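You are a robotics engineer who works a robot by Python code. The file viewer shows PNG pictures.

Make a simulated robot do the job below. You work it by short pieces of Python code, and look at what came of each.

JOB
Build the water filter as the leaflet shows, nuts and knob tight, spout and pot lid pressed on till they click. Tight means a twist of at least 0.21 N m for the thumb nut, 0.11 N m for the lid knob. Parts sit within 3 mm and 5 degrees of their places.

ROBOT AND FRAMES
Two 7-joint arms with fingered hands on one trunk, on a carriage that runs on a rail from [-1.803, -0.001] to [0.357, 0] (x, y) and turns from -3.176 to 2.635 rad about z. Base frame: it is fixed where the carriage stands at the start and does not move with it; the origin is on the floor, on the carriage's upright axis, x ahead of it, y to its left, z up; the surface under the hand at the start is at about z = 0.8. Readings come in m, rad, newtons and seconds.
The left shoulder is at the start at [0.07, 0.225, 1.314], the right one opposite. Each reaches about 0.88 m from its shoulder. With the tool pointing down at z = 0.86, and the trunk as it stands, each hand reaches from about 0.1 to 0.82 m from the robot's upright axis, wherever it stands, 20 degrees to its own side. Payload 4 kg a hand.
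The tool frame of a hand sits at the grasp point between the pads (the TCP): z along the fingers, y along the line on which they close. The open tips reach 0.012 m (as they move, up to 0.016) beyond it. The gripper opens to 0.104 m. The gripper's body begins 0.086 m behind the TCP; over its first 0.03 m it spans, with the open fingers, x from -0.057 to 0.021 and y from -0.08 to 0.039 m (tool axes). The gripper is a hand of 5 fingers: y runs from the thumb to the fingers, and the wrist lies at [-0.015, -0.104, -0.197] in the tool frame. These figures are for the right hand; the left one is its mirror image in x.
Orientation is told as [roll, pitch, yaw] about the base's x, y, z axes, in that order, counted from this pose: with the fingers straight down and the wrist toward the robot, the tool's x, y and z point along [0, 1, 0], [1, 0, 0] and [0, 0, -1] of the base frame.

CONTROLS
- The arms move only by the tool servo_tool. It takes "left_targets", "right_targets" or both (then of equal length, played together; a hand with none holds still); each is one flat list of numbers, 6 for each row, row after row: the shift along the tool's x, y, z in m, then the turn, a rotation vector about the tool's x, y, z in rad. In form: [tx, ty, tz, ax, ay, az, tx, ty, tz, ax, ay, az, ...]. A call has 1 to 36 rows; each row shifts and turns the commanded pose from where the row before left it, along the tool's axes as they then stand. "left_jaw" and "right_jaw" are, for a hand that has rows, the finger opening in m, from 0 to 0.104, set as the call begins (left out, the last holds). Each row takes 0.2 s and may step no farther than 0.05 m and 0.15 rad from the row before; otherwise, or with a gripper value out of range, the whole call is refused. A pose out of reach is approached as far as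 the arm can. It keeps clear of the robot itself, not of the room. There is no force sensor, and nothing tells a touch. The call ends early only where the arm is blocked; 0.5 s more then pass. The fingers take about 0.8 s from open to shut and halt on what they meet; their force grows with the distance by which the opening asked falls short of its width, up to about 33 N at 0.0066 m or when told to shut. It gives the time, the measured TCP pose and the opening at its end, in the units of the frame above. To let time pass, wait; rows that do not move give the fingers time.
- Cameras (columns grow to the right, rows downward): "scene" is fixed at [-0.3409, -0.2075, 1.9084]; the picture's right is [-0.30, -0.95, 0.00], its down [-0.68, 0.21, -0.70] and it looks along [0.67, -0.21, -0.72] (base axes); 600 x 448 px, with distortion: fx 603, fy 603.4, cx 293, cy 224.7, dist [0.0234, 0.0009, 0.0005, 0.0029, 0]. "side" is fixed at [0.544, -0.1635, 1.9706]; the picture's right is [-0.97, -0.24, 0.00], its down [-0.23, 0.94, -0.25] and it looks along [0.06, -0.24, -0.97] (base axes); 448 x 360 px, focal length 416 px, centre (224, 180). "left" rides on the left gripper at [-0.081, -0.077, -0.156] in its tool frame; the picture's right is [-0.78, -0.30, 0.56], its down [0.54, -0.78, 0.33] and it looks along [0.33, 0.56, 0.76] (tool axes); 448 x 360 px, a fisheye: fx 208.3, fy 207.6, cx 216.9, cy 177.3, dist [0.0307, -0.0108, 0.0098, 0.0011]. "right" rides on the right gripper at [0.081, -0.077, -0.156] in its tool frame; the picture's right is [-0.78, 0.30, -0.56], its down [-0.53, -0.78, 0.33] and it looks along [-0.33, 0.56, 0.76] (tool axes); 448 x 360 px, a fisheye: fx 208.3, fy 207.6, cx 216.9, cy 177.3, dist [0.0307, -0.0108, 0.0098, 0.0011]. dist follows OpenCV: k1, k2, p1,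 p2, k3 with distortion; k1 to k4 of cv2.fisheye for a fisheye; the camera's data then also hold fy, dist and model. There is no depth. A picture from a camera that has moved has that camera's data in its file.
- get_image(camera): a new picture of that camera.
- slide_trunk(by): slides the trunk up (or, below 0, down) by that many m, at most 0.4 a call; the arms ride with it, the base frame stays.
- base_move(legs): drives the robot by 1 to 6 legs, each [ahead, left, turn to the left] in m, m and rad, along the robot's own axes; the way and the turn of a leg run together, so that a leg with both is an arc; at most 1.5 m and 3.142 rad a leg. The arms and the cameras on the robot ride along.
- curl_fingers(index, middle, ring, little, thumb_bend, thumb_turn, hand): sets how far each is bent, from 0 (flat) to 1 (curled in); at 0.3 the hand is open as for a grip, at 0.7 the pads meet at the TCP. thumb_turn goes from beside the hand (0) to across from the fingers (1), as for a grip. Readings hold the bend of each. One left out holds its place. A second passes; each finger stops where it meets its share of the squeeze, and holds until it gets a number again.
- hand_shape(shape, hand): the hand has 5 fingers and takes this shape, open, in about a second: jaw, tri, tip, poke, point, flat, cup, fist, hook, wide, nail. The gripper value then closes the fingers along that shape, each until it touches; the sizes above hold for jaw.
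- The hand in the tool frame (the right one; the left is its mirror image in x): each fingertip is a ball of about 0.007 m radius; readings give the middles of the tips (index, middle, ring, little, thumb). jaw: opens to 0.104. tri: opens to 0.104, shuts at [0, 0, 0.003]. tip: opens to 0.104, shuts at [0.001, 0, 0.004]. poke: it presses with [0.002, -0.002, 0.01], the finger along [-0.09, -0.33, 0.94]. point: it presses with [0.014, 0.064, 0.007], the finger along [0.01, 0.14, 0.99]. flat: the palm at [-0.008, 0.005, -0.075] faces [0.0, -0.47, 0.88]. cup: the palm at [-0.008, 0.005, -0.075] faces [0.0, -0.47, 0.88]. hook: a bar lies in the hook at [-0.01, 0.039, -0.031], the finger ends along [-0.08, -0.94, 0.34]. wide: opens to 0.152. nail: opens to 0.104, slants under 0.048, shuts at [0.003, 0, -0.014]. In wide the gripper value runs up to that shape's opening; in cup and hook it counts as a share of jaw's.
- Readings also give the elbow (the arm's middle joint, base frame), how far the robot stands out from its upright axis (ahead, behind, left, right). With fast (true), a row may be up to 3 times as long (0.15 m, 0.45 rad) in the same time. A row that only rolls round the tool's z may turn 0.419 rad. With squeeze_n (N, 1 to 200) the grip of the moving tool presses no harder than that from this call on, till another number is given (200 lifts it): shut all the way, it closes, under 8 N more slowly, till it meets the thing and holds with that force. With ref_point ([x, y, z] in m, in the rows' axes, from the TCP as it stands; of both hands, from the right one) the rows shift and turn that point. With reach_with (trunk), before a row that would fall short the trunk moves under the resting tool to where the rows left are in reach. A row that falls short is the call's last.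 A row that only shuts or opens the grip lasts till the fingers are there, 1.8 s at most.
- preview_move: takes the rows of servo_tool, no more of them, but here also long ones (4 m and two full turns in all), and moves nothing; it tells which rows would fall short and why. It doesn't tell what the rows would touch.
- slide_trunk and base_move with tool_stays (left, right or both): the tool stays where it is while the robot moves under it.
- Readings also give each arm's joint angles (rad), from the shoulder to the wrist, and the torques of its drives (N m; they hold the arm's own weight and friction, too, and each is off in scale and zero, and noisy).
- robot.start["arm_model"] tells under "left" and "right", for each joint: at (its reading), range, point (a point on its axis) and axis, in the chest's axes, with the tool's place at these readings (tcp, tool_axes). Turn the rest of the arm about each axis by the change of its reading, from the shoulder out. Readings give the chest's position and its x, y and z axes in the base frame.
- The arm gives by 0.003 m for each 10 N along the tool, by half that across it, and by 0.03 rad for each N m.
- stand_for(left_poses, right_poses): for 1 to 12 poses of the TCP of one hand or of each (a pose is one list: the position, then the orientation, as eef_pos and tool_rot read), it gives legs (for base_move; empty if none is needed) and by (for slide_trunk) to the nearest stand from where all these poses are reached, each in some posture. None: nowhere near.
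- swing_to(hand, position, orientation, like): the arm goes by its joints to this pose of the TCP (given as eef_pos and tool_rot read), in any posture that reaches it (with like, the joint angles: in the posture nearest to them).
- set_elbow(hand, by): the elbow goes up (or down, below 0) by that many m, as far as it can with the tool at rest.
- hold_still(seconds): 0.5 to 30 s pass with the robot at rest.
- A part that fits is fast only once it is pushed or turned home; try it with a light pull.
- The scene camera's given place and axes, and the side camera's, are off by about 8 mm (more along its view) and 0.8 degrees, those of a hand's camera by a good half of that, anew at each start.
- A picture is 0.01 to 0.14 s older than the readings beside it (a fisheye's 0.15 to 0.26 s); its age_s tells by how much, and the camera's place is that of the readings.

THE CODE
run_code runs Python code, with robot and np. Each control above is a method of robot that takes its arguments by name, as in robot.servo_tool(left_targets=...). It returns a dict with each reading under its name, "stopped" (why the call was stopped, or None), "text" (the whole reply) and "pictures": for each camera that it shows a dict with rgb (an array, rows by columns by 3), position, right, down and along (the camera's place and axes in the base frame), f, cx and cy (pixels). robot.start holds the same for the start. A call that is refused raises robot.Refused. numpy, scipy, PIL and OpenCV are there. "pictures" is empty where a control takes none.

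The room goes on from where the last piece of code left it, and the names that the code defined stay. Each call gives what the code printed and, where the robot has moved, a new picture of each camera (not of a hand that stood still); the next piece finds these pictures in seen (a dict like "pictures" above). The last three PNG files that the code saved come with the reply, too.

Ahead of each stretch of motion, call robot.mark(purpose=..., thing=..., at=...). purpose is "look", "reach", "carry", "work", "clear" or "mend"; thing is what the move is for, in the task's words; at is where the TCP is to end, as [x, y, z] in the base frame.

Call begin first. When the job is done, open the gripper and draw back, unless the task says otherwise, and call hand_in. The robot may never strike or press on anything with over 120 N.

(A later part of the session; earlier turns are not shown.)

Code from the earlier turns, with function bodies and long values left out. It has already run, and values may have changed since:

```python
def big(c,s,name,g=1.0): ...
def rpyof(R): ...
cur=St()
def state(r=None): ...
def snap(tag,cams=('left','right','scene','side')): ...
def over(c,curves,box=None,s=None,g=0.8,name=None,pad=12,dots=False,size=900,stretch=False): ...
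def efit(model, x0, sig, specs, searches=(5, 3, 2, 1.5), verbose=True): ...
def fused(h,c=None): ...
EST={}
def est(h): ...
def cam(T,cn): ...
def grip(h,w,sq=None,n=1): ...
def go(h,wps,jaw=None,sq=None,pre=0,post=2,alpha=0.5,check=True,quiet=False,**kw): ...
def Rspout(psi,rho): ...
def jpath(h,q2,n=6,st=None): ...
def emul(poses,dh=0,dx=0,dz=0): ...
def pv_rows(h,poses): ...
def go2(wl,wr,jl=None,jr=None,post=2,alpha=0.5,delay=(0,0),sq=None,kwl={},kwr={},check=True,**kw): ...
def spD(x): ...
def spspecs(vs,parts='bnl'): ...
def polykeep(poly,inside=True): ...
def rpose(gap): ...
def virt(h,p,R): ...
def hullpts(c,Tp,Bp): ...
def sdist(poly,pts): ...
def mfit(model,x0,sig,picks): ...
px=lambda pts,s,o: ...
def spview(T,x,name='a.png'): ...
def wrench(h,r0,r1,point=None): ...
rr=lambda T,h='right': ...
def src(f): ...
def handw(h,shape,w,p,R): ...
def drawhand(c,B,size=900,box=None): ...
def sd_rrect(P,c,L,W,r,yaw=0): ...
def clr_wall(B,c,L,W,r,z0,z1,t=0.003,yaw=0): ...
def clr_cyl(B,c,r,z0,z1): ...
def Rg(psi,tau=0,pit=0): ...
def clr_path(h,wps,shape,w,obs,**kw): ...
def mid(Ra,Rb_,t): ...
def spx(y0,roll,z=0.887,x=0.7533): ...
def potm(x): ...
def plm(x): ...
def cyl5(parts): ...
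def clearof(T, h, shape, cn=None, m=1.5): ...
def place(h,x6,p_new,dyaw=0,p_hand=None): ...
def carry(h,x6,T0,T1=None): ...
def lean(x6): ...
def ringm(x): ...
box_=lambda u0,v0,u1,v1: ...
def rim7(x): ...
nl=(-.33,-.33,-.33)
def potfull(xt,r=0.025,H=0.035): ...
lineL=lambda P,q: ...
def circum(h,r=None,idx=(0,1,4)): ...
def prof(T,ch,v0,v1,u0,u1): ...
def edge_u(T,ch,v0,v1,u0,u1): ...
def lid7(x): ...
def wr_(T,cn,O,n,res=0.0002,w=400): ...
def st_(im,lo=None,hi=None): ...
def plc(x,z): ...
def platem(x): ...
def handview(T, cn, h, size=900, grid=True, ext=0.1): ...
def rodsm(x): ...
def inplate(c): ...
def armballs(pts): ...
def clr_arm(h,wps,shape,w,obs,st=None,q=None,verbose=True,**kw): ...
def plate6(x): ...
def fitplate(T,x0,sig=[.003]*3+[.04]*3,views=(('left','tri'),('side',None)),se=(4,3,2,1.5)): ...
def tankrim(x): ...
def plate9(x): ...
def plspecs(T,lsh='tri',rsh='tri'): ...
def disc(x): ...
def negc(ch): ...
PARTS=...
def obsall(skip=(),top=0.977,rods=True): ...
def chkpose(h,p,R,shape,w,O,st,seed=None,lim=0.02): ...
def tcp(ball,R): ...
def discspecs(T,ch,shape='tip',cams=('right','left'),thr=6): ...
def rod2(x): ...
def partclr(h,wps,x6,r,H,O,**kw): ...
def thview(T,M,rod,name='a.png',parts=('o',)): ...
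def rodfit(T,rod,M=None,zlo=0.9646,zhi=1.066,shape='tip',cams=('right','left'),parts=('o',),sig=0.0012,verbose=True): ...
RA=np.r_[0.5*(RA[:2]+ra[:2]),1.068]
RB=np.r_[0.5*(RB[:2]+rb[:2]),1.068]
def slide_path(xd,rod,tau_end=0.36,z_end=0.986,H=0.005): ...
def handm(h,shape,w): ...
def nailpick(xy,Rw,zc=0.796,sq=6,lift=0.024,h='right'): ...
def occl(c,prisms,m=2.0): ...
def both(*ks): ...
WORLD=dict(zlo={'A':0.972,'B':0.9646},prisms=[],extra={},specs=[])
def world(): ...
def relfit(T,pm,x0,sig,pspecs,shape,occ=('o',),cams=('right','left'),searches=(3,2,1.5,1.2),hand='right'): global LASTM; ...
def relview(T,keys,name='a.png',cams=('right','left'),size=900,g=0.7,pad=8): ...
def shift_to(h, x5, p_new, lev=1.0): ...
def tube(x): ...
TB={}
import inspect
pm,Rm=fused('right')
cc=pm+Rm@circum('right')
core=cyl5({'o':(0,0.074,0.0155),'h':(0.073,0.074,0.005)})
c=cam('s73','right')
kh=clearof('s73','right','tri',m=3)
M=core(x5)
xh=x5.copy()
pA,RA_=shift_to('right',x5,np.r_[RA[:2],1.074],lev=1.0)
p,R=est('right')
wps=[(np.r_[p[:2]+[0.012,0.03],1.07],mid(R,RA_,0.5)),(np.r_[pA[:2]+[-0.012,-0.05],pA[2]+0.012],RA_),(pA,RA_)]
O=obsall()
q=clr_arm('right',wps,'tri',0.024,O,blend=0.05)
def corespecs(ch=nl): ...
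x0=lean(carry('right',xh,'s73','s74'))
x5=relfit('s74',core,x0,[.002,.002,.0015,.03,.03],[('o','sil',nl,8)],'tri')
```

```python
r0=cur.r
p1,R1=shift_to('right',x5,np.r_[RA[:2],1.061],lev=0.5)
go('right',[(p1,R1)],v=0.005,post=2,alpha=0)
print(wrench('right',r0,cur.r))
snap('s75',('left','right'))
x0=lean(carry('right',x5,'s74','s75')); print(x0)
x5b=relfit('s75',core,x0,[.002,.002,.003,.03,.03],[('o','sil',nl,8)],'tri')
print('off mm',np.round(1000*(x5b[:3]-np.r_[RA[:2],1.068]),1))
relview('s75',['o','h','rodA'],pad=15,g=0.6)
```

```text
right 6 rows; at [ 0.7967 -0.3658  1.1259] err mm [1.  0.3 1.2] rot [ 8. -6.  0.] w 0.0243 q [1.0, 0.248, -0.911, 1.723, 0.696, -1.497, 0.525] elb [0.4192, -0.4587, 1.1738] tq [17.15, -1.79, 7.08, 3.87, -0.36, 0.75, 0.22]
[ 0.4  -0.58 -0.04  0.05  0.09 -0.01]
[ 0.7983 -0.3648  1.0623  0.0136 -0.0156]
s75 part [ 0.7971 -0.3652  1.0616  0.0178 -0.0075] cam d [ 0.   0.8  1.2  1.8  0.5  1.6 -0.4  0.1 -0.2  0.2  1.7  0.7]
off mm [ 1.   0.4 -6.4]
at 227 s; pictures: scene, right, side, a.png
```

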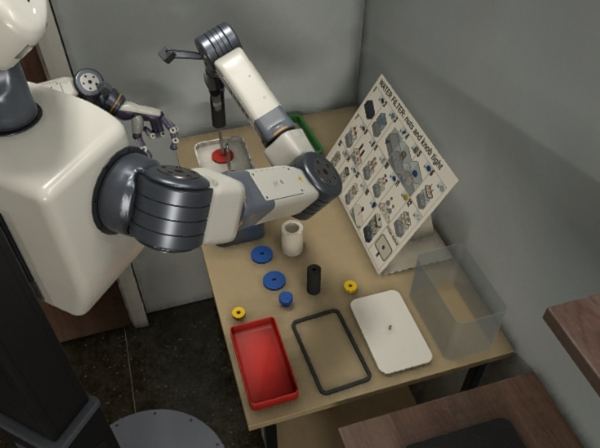

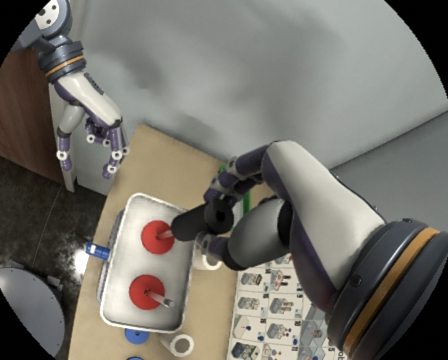

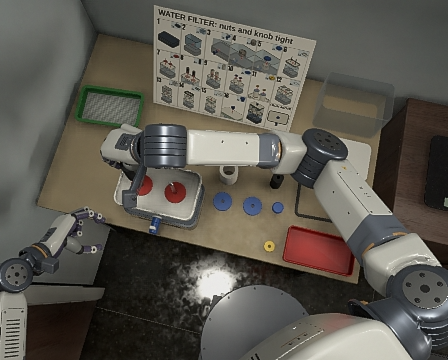

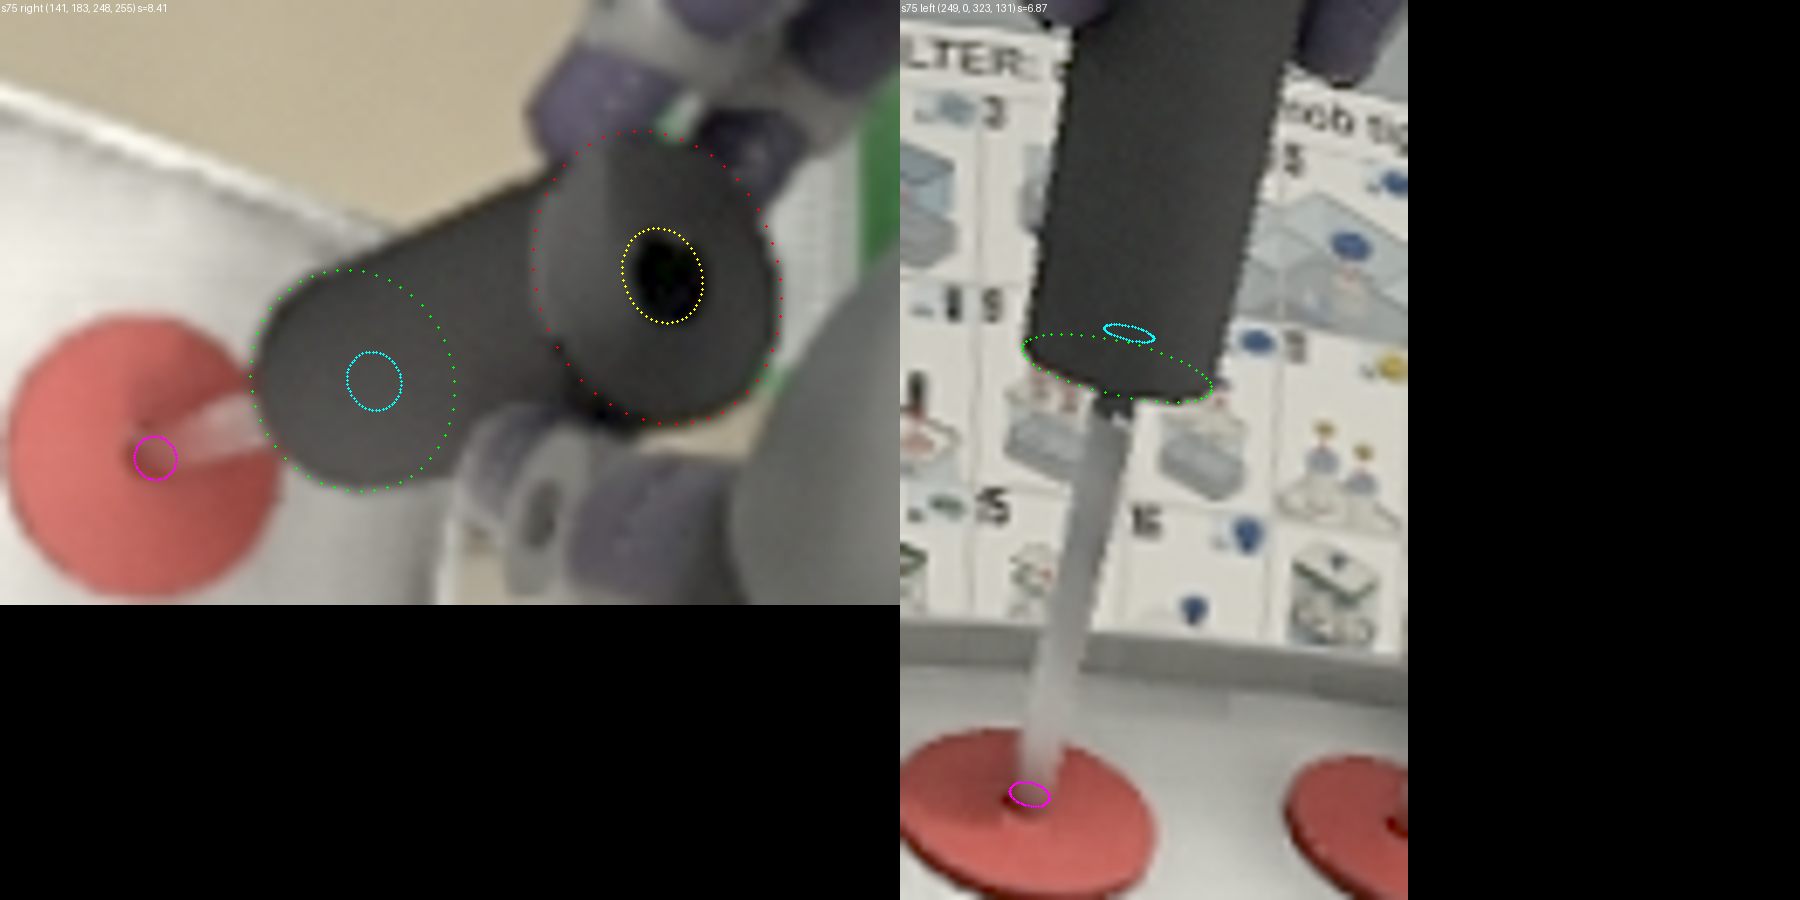

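```python
r0=cur.r
p1,R1=shift_to('right',x5b,np.r_[RA[:2],1.04],lev=0.8)
p2=p1+[0,0,0.9690-1.04]
go('right',[(p1,R1),(p2,R1)],v=0.018,blend=0.01,post=2,alpha=0,slow_end=0.25)
print(wrench('right',r0,cur.r))
snap('s76',('left','right'))
WORLD['zlo']['A']=1.046
x0=lean(carry('right',x5b,'s75','s76')); print(x0)
x5c=relfit('s76',core,x0,[.002,.002,.003,.03,.03],[('o','sil',nl,8)],'tri')
print('off mm',np.round(1000*(x5c[:3]-np.r_[RA[:2],0.9695]),1))
relview('s76',['o','h','rodA'],pad=15,g=0.6)
```

```text
right 10 rows; at [ 0.7963 -0.3646  1.0344] err mm [1.3 1.  2.3] rot [ 6. -6. -0.] w 0.0247 q [0.866, 0.272, -1.002, 1.667, 0.579, -1.318, 0.518] elb [0.394, -0.4421, 1.1407] tq [15.49, -2.39, 6.81, 4.88, -0.31, 0.72, 0.21]
[-1.64  1.72  0.05 -0.24 -0.24 -0.1 ]
[ 0.7964 -0.365   0.9701  0.0017 -0.0014]
s76 part [ 0.7957 -0.3648  0.9712 -0.0017  0.0119] cam d [ 0.3  1.8  1.5 -1.2  1.2  2.2  0.1  0.5  0.3  0.5  1.2  1.1]
off mm [-0.4  0.7  1.7]
at 229 s; pictures: scene, right, side, a.png
```

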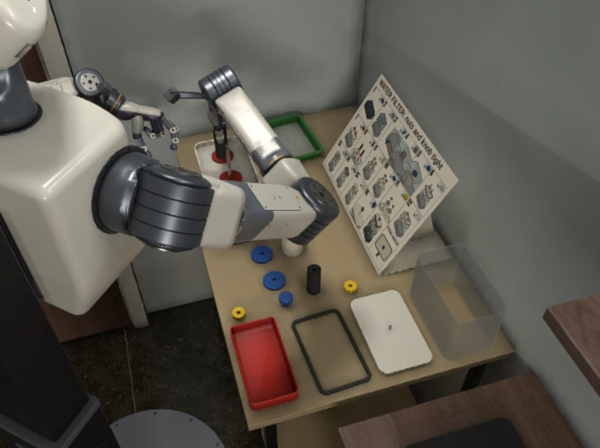

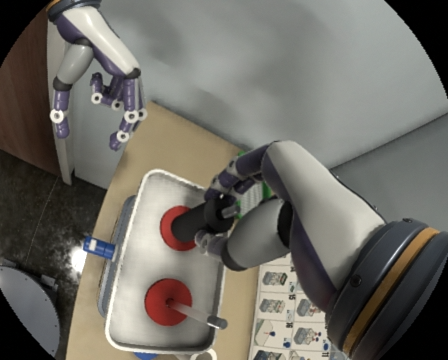

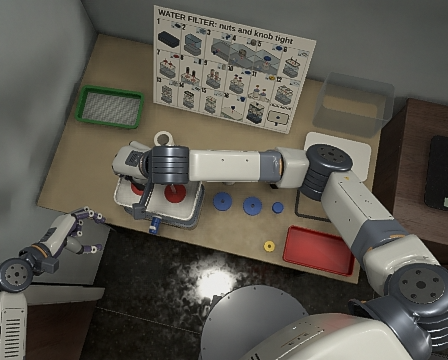

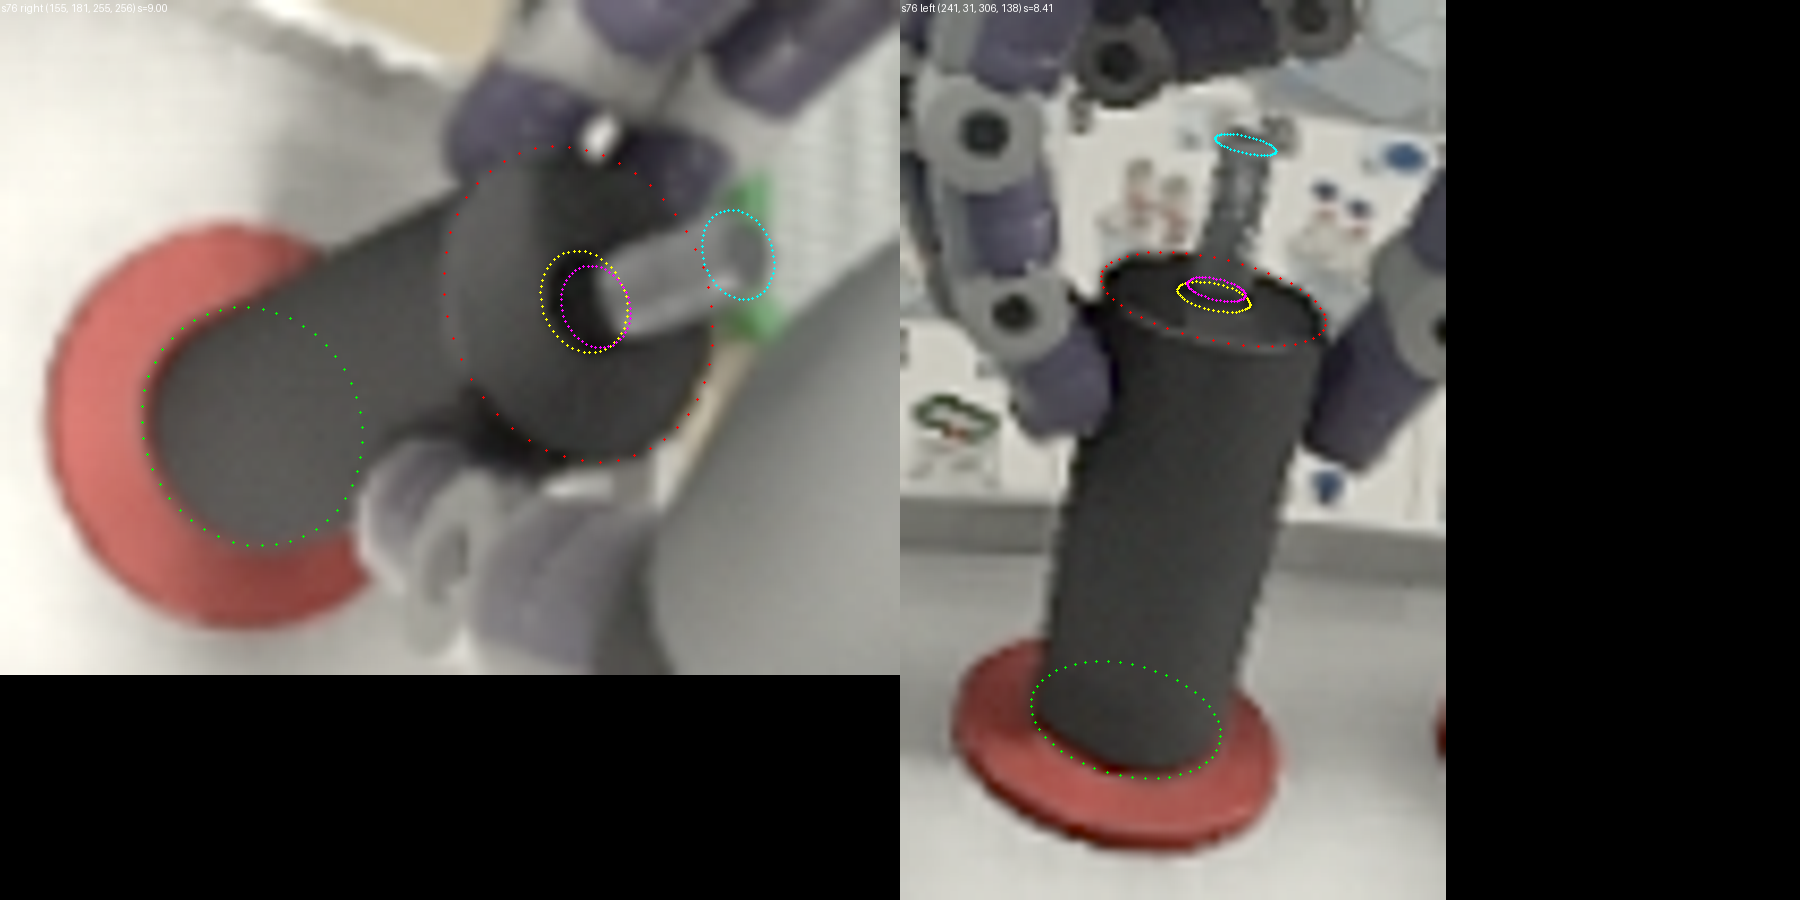

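```python
STACK={'A':(0.0156,1.0445),'B':(0.004,0.97)}
def obs2(skip=(),**kw):
    O=obsall(skip,**kw)
    for n,P in (('A',RA),('B',RB)):
        if 'st'+n not in skip: O['st'+n]=lambda B,P=P,s=STACK[n]:clr_cyl(B,P[:2],s[0],0.96,s[1])
    return O
O=obs2()
st=state()
for psi in (-0.8,-0.5,-0.2,0.1):
    print(psi,chkpose('right',[0.4629,-0.4909,0.8635],Rg(psi),'tri',0.05,obs2(('C2',)),st))
    print('   ',chkpose('right',np.r_[RB[:2],1.033],Rg(psi),'tri',0.05,obs2(('rodB','stB')),st))
p,R=est('right')
R2=Rg(-0.3)
pc2=np.array([0.4629,-0.4909,0.8635])
wps=[(np.r_[p[:2],1.11],R),(np.r_[0.70,-0.46,1.11],R2),(np.r_[pc2[:2]+[0.02,0],0.97],R2),(pc2+[0,0,0.035],R2)]
q=clr_arm('right',wps,'tri',0.05,O,blend=0.04)
```

```text
-0.8 ('ik 0.000', array([ 0.09,  1.05, -0.82,  2.04,  0.13, -0.94,  1.18]), array([ 0.08, -0.44,  1.17]), {})
    ('ik 0.000', array([ 0.75,  0.31, -1.03,  1.95,  0.24, -1.76,  1.12]), array([ 0.36, -0.43,  1.11]), {})
-0.5 ('ik 0.000', array([ 0.12,  1.13, -0.85,  2.  ,  0.31, -0.7 ,  0.86]), array([ 0.07, -0.45,  1.19]), {})
    ('ik 0.000', array([ 0.77,  0.41, -1.03,  1.98,  0.4 , -1.55,  0.89]), array([ 0.34, -0.46,  1.12]), {})
-0.2 ('ik 0.000', array([ 0.22,  1.18, -0.93,  1.93,  0.67, -0.51,  0.36]), array([ 0.07, -0.47,  1.21]), {})
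    ('ik 0.000', array([ 0.79,  0.49, -1.02,  1.97,  0.6 , -1.37,  0.61]), array([ 0.32, -0.47,  1.14]), {'stA': (0.019, 5)})
0.1 ('ik 0.000', array([ 0.36,  1.2 , -1.05,  1.84,  1.22, -0.46, -0.35]), array([ 0.08, -0.48,  1.22]), {})
    ('ik 0.000', array([ 0.83,  0.53, -1.02,  1.91,  0.83, -1.23,  0.26]), array([ 0.31, -0.48,  1.15]), {'stA': (0.019, 14)})
right ikerr 0.000 qend [ 0.31  1.26 -1.    2.05  0.55 -0.59  0.64] q6 max 1.35 q4 max 2.18 elb [ 0.07 -0.48  1.23] {'rodA': (0.018, 23, array([ 0.795, -0.366,  1.042])), 'rodB': (0.034, 65, array([ 0.795, -0.366,  1.042])), 'C2': (0.02, 17, array([ 0.463, -0.491,  0.899])), 'stA': (0.009, 8, array([ 0.795, -0.366,  1.042]))}
at 229 s; pictures: none, as the robot has not moved
```

```python
robot.mark(purpose='clear',thing='first black core',at=[0.795,-0.366,1.10])
grip('right',0.05,n=1)
robot.mark(purpose='reach',thing='second black core',at=[float(v) for v in pc2])
go('right',wps,blend=0.04,post=2,alpha=0.5,v=0.048)
snap('s77')
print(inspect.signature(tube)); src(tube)
```

```text
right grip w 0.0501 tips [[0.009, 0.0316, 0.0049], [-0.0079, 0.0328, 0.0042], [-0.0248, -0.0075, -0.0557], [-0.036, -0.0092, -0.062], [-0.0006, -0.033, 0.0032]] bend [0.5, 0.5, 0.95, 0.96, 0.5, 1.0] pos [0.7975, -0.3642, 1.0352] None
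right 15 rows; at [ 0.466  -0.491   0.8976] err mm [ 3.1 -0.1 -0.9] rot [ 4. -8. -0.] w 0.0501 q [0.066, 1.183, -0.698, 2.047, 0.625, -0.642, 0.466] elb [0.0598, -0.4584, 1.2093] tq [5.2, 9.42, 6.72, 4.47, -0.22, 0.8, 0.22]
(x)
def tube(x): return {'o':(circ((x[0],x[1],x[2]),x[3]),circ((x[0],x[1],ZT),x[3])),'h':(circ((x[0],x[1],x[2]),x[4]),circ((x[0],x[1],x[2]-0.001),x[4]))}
at 234 s; pictures: scene, right, side
```

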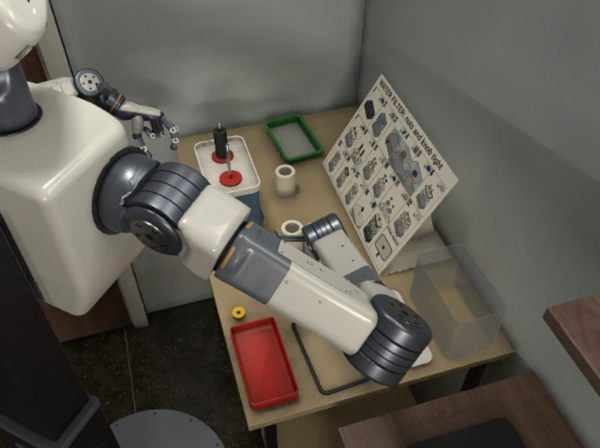

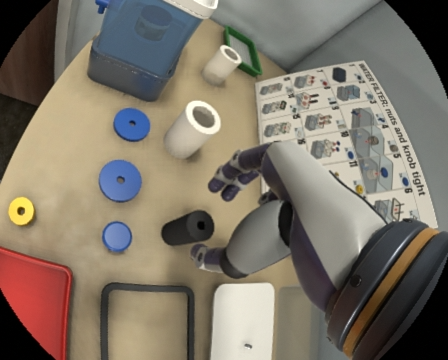

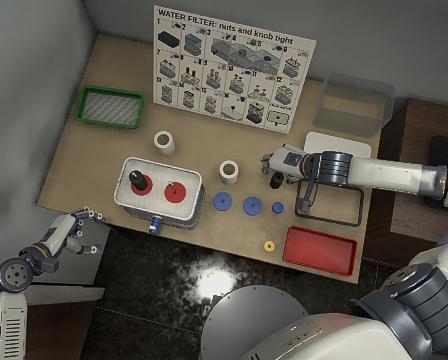

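```python
def fittube(T,name,ch,thr=8,shape='tri',hand='right'):
    c=cam(T,hand); kh=clearof(T,hand,shape,m=3)
    x=efit(tube,TB[name],[.003,.003,.0003,.0002,.0003],[(c,'o','sil',ch,thr,kh),(c,'h','top',nl,4,kh)])
    M=tube(x); return x,over(c,list(M['o'])+[M['h'][0]],pad=30,g=0.6)
xc,im=fittube('s77','C2',nl); im.save('a.png')
big(cam('s77','right'),3,'b.png')
```

```text
x [ 0.4632 -0.4916  0.8743  0.0158  0.0044] 
sd [0.0001 0.0002 0.0003 0.0001 0.0001] 
 [('s77', 'right', 'o', 71, 0.07), ('s77', 'right', 'h', 48, 0.09)]
at 234 s; pictures: a.png, b.png
```

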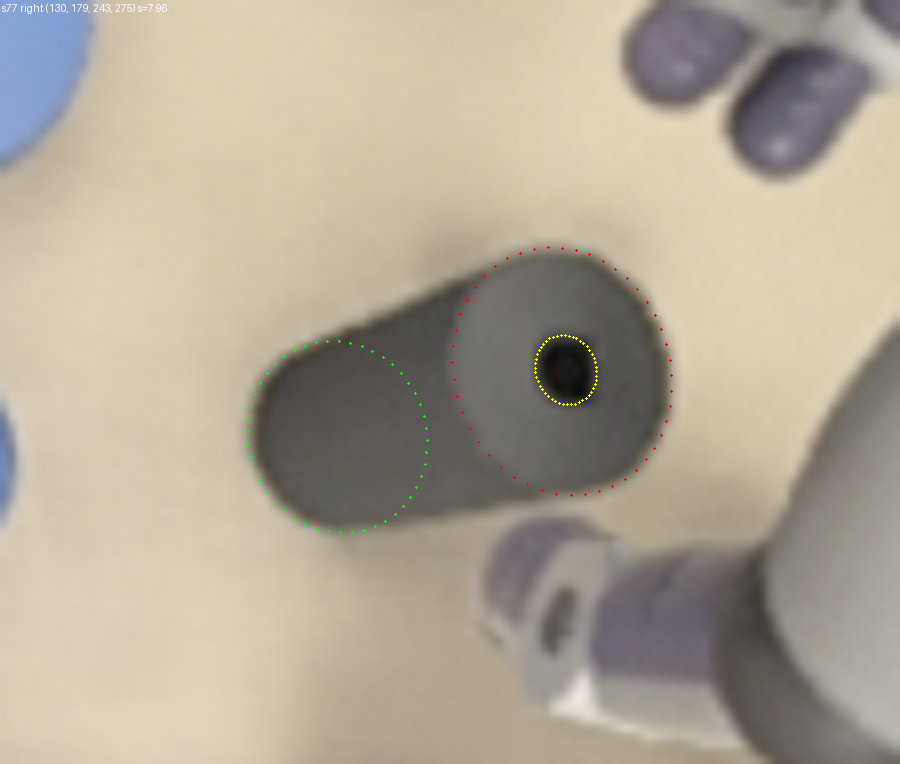

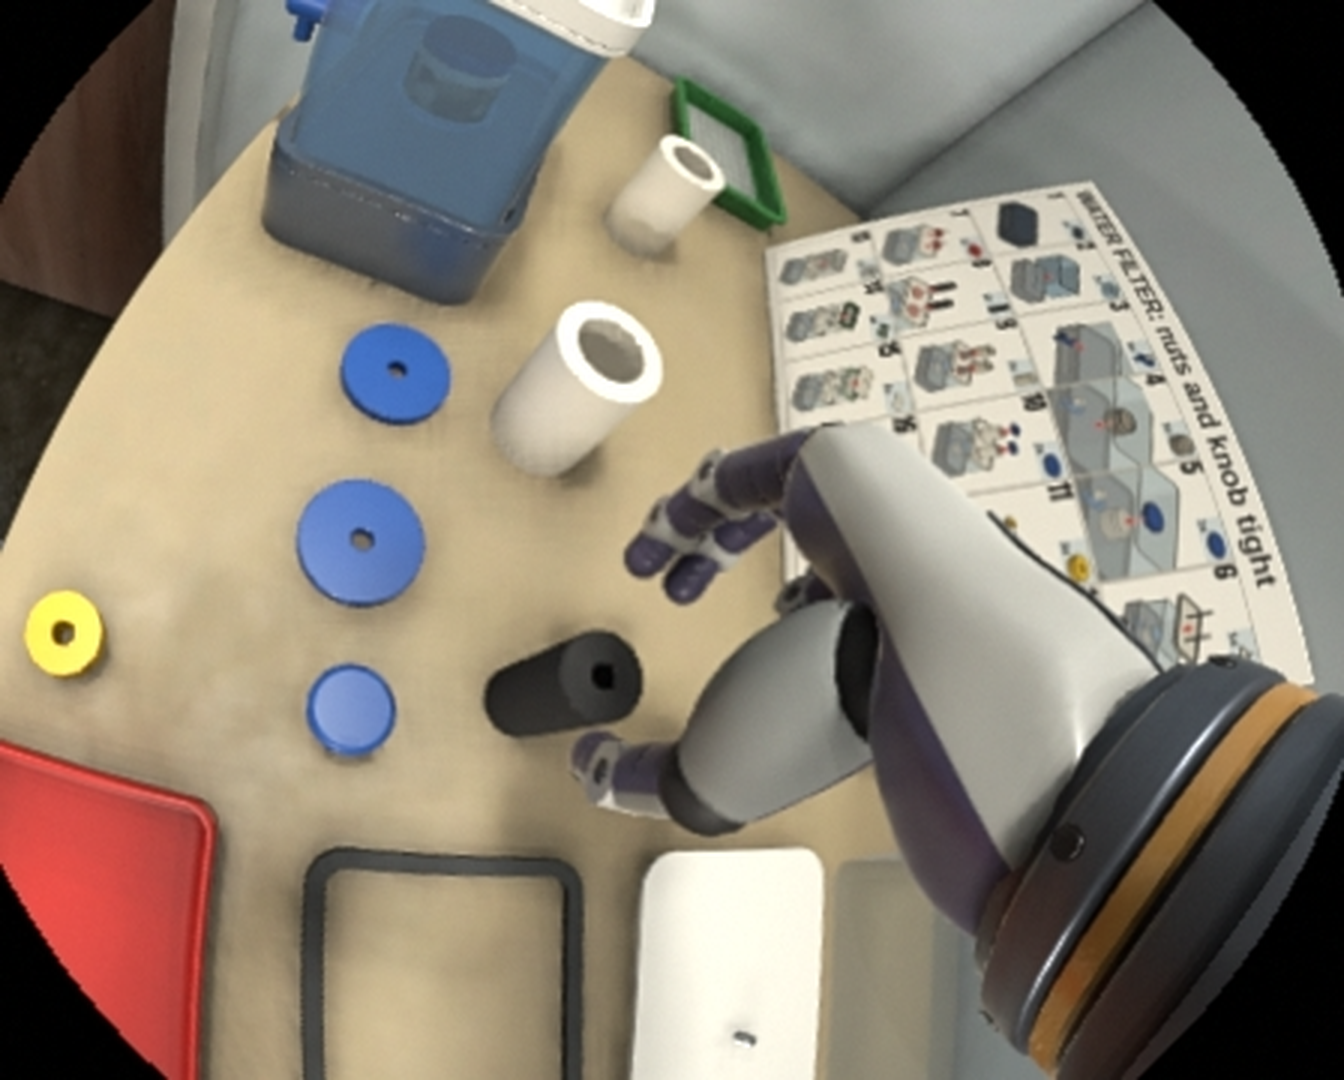

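```python
pc2=np.r_[xc[:2]-R2[:2,:]@np.array([0.001,-0.0003,0]),0.8635]
go('right',[(pc2,R2)],v=0.015,post=1,alpha=0.5)
grip('right',0.0,sq=12,n=1)
w=cur.r['right_gripper_width']; print('circum',circum('right'))
assert 0.021<w<0.031
del PARTS['C2']
pm,Rm=fused('right'); EST['right']=(pm,Rm); cc=pm+Rm@circum('right'); print(cc)
xh=np.r_[cc[:2],0.8005,0,0]
snap('s78',('right',))
pB,RB_=shift_to('right',xh,np.r_[RB[:2],1.075],lev=1.0)
p,R=est('right')
wps=[(p+[0,0,0.08],R),(np.r_[0.56,-0.44,1.11],R),(np.r_[pB[:2]+[-0.05,-0.015],pB[2]+0.012],RB_),(pB,RB_)]
O=obs2()
q=clr_arm('right',wps,'tri',0.024,O,blend=0.05)
partclr('right',wps,xh,0.0155,0.074,{k:v for k,v in O.items() if k!='table'},blend=0.05)
```

```text
right 5 rows; at [ 0.464  -0.4909  0.8628] err mm [ 0.8  1.7 -0.7] rot [-0.  4. -1.] w 0.0501 q [0.047, 1.121, -0.723, 1.965, 0.576, -0.606, 0.44] elb [0.0674, -0.4463, 1.1841] tq [5.2, 9.03, 6.72, 4.56, -0.25, 0.8, 0.24]
right grip w 0.0242 tips [[0.0092, 0.0173, 0.0038], [-0.0084, 0.0188, 0.0043], [-0.0253, -0.0076, -0.0575], [-0.0362, -0.0078, -0.0627], [0.0002, -0.0229, 0.0031]] bend [0.62, 0.62, 0.96, 0.97, 0.59, 1.0] pos [0.4637, -0.4908, 0.8633] None
circum [-0.0013 -0.0015  0.0036]
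[ 0.4622 -0.4918  0.8594]
right ikerr 0.000 qend [ 1.33  0.56 -1.33  2.03  0.9  -1.4   0.98] q6 max 1.45 q4 max 2.33 elb [ 0.35 -0.53  1.28] {}
part {'rodB': (0.01, array([ 0.698, -0.368,  1.141]))}
at 237 s; pictures: scene, right, side
```

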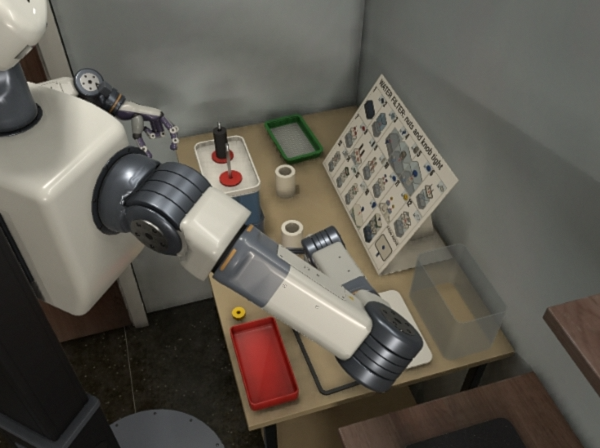

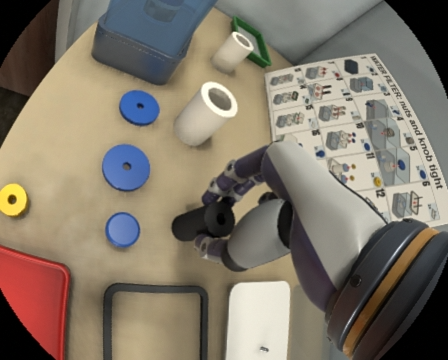

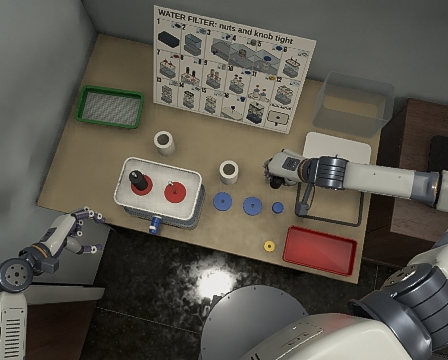

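```python
robot.mark(purpose='carry',thing='second black core',at=[0.710,-0.365,1.034])
go('right',wps,blend=0.05,post=3,alpha=0.5,slow_end=0.25)
snap('s79')
XCA=np.r_[RA[:2],0.9700,0,0]
WORLD['prisms']=[core(XCA)['o']]
x0=lean(carry('right',xh,'s78','s79')); print(x0)
x5=relfit('s79',core,x0,[.002,.002,.0015,.03,.03],[('o','sil',nl,8)],'tri',searches=(4,3,2,1.5,1.2))
print('off mm',np.round(1000*(x5[:3]-np.r_[RB[:2],1.068]),1), circum('right'))
relview('s79',['o','h','rodB'],pad=15,g=0.6)
```

```text
right 16 rows; at [ 0.7091 -0.365   1.1393] err mm [-2.7 -0.8  1.8] rot [-1.  0. -0.] w 0.0233 q [0.956, 0.412, -0.899, 2.047, 0.702, -1.677, 0.714] elb [0.3645, -0.4839, 1.1728] tq [14.21, -0.24, 6.95, 3.6, -0.52, 0.73, 0.17]
[ 0.7073 -0.3659  1.0768 -0.0013  0.0002]
s79 part [ 0.7083 -0.3667  1.0768 -0.0085 -0.005 ] cam d [-0.1  0.8  1.   1.  -0.   2.5 -0.   0.4  0.1  0.1  1.   1. ]
off mm [-1.7 -1.7  8.8] [-0.002  -0.0017  0.0034]
at 240 s; pictures: scene, right, side, a.png
```

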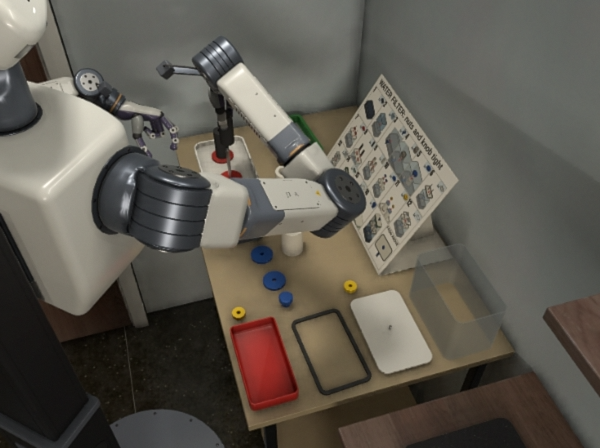

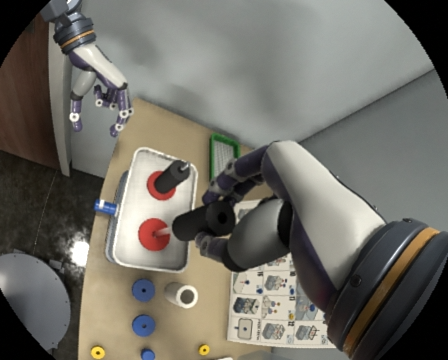

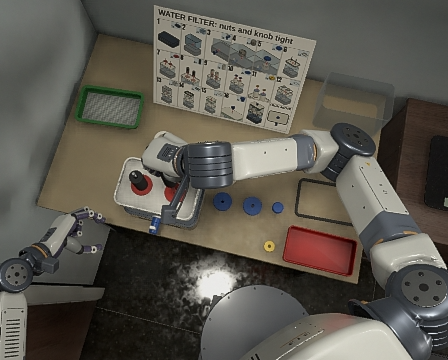

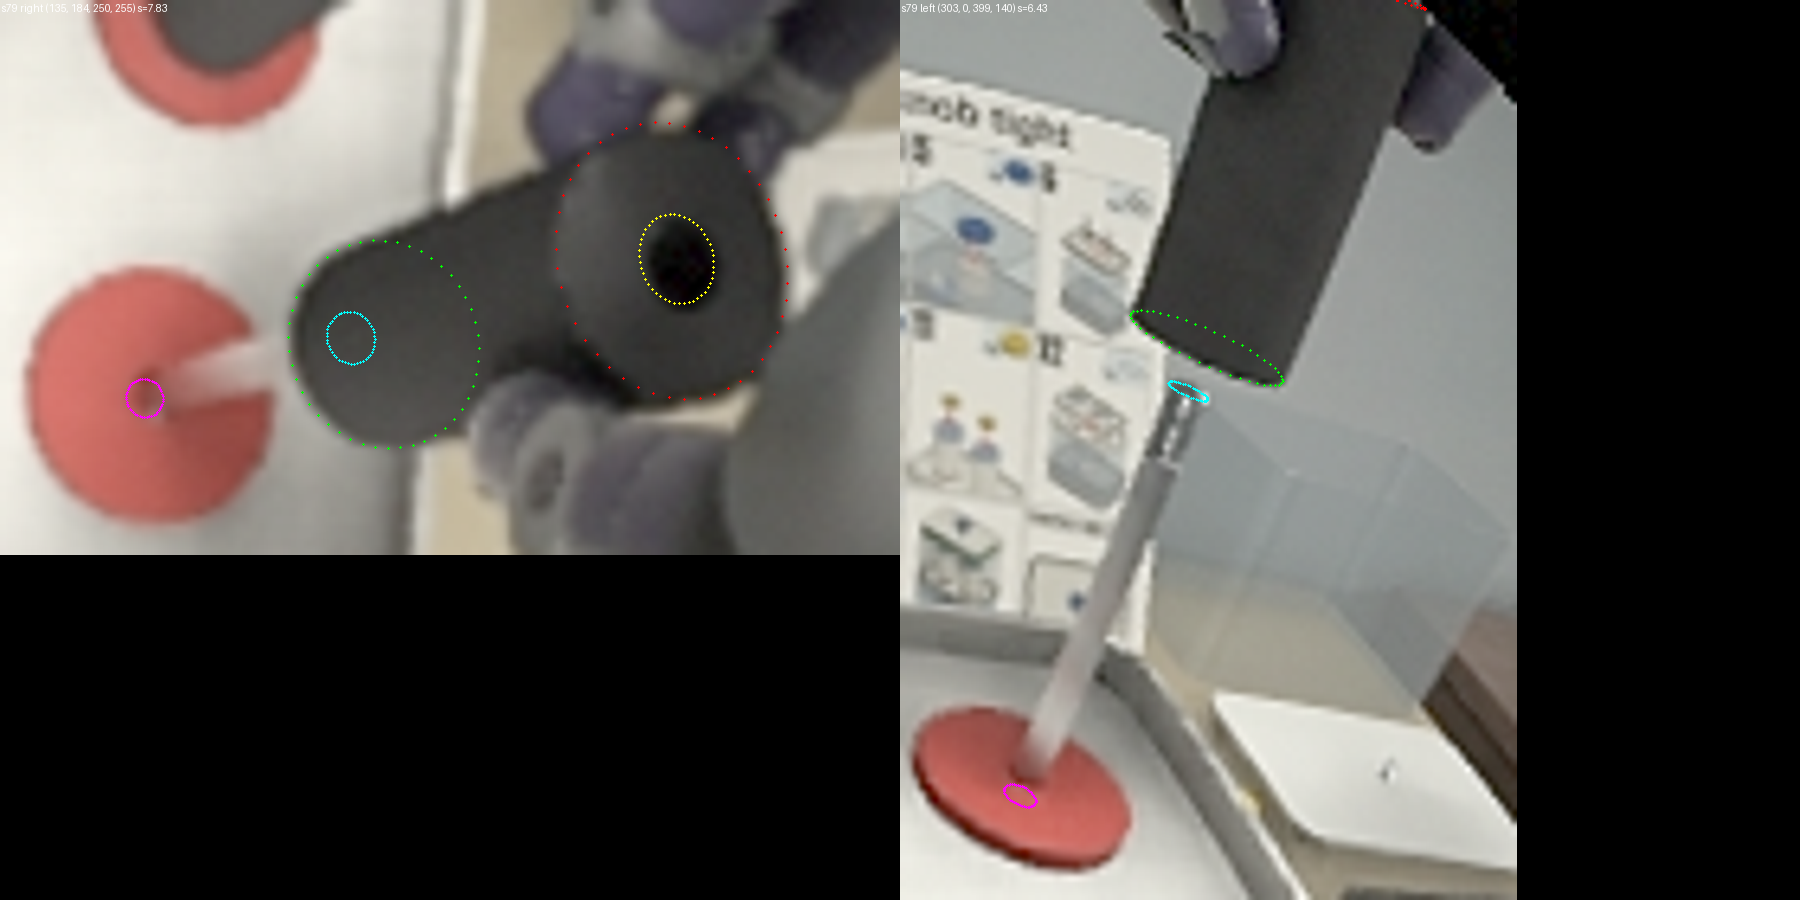

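```python
r0=cur.r
p1,R1=shift_to('right',x5,np.r_[RB[:2]+[-0.0004,0],1.073],lev=0.5)
go('right',[(p1,R1),(p1+[0,0,-0.011],R1)],v=0.004,blend=0,post=2,alpha=0)
print(wrench('right',r0,cur.r))
snap('s80',('left','right'))
x0=lean(carry('right',x5,'s79','s80')); print(x0)
x5b=relfit('s80',core,x0,[.002,.002,.003,.03,.03],[('o','sil',nl,8)],'tri')
print('off mm',np.round(1000*(x5b[:3]-np.r_[RB[:2],1.068]),1))
relview('s80',['o','h','rodB'],pad=15,g=0.6)
```

```text
right 7 rows; at [ 0.7107 -0.3639  1.1258] err mm [-1.3 -0.7  2.2] rot [ 4. -5. -2.] w 0.0234 q [0.927, 0.415, -0.911, 2.042, 0.677, -1.644, 0.714] elb [0.3601, -0.4833, 1.1646] tq [14.42, -0.35, 6.86, 3.43, -0.5, 0.73, 0.24]
[ 0.37  0.11 -0.13  0.03  0.05 -0.06]
[ 0.71   -0.365   1.0633  0.0007 -0.0076]
s80 part [ 0.7103 -0.3644  1.0629  0.0016 -0.0115] cam d [-0.4  0.4  1.4 -0.4 -0.3  1.4 -0.1  0.4  0.1  0.   0.4  0.9]
off mm [ 0.3  0.7 -5.1]
at 242 s; pictures: scene, right, side, a.png
```

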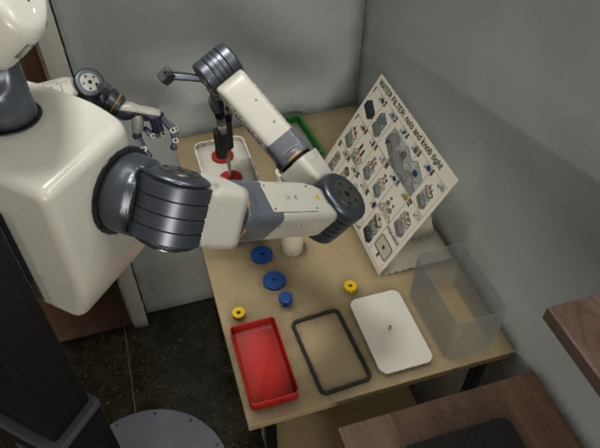

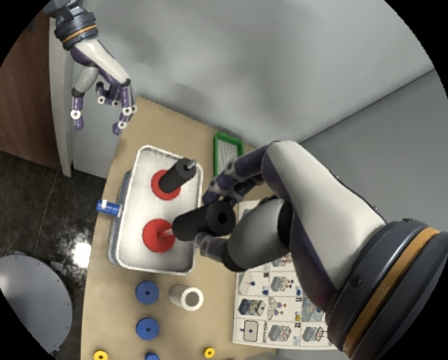

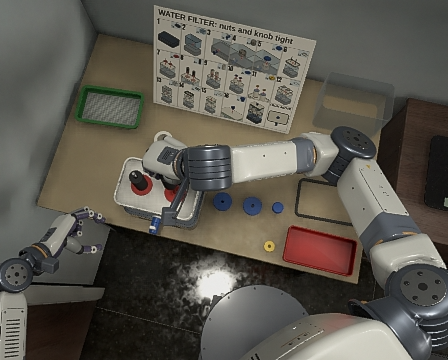

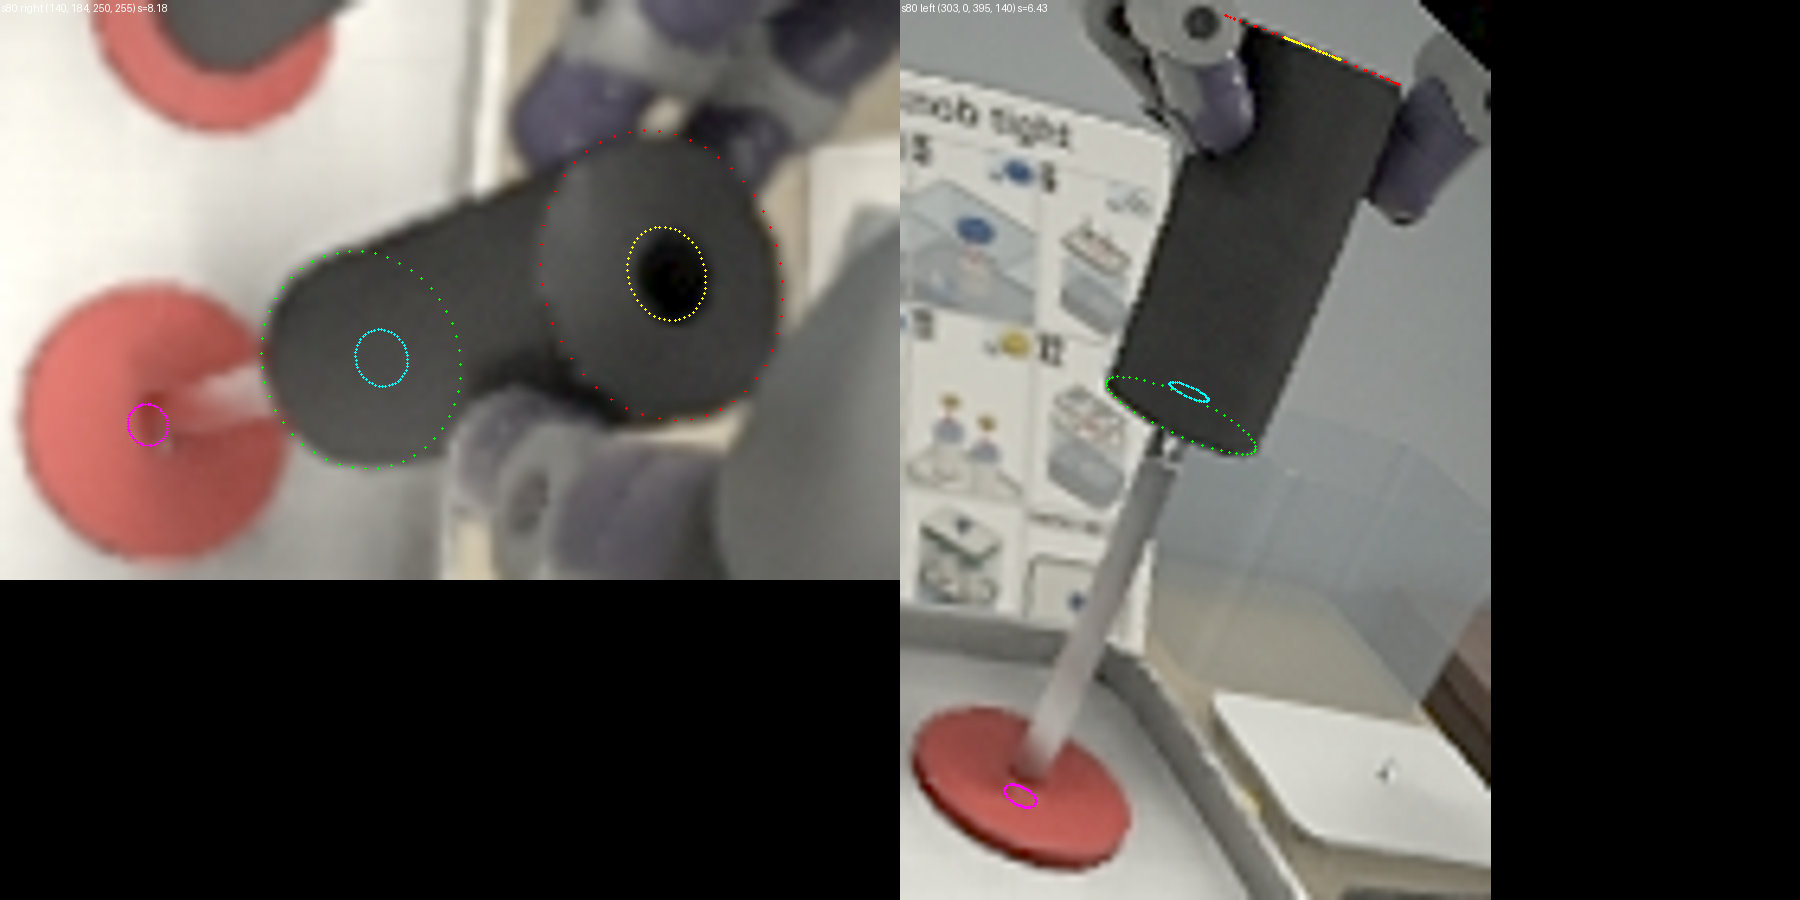

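```python
r0=cur.r
p1,R1=shift_to('right',x5b,np.r_[RB[:2],1.04],lev=0.8)
p2=p1+[0,0,0.9688-1.04]
go('right',[(p1,R1),(p2,R1)],v=0.018,blend=0.01,post=2,alpha=0,slow_end=0.25)
print(wrench('right',r0,cur.r))
snap('s81',('left','right'))
WORLD['zlo']['B']=1.046
x0=lean(carry('right',x5b,'s80','s81')); print(x0)
x5c=relfit('s81',core,x0,[.002,.002,.003,.03,.03],[('o','sil',nl,8)],'tri')
print('off mm',np.round(1000*(x5c[:3]-np.r_[RB[:2],0.9695]),1))
relview('s81',['o','h','rodB','rodA'],pad=15,g=0.6)
STACK['B']=(0.0156,1.0445)
for psi in (-0.3,-0.1,0.1,0.3):
    print(psi,chkpose('right',[0.7995,-0.5225,0.8635],Rg(psi),'tri',0.07,obs2(('S1',)),st,lim=0.04))
    print('   ',chkpose('right',np.r_[RA[:2],1.033],Rg(psi),'tri',0.07,obs2(('rodA','stA')),st,lim=0.04))
```

```text
right 10 rows; at [ 0.7116 -0.3633  1.0317] err mm [-0.6  0.5  2.2] rot [-2. -6. -1.] w 0.024 q [0.782, 0.454, -1.014, 1.974, 0.529, -1.447, 0.702] elb [0.33, -0.4657, 1.1284] tq [11.51, -0.3, 5.73, 3.7, -0.16, 0.33, 0.16]
[-2.49  1.53 -2.34 -0.17 -0.18 -0.02]
[ 0.7107 -0.3643  0.9688 -0.0059 -0.0033]
s81 part [ 0.71   -0.3649  0.9707 -0.0058 -0.0029] cam d [-0.   1.2  0.8  1.  -0.7  2.2 -0.   0.6  0.2 -0.3  1.6  1. ]
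off mm [-0.   0.1  1.2]
-0.3 ('ik 0.000', array([ 0.84,  0.26, -1.05,  0.96,  0.73, -0.75,  0.19]), array([ 0.39, -0.44,  1.13]), {'asm': (0.023, 75), 'floor': (0.035, 75), 'rodB': (0.029, 76), 'stA': (0.036, 76), 'stB': (0.018, 76)})
    ('ik 0.000', array([ 0.91,  0.27, -1.08,  1.66,  0.54, -1.35,  0.67]), array([ 0.4 , -0.45,  1.15]), {'rodB': (0.03, 65), 'stB': (0.022, 62)})
-0.1 ('ik 0.000', array([ 0.88,  0.26, -1.07,  0.89,  1.  , -0.72, -0.18]), array([ 0.4 , -0.44,  1.14]), {'asm': (0.023, 75), 'floor': (0.035, 75), 'rodB': (0.036, 76), 'stB': (0.024, 76)})
    ('ik 0.000', array([ 0.94,  0.31, -1.08,  1.63,  0.69, -1.25,  0.45]), array([ 0.39, -0.46,  1.16]), {'rodB': (0.026, 65), 'stB': (0.018, 62)})
0.1 ('ik 0.000', array([ 0.92,  0.24, -1.06,  0.77,  1.25, -0.75, -0.58]), array([ 0.41, -0.44,  1.15]), {'asm': (0.028, 75), 'floor': (0.039, 75)})
    ('ik 0.000', array([ 0.97,  0.33, -1.09,  1.59,  0.86, -1.17,  0.21]), array([ 0.39, -0.47,  1.17]), {'rodB': (0.026, 65), 'stB': (0.018, 62)})
0.3 ('ik 0.000', array([ 0.96,  0.17, -1.02,  0.6 ,  1.44, -0.85, -0.97]), array([ 0.43, -0.44,  1.16]), {'asm': (0.039, 75)})
    ('ik 0.000', array([ 1.  ,  0.34, -1.1 ,  1.53,  1.04, -1.13, -0.05]), array([ 0.39, -0.47,  1.18]), {'rodB': (0.029, 65), 'stB': (0.021, 62)})
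at 244 s; pictures: scene, right, side, a.png
```

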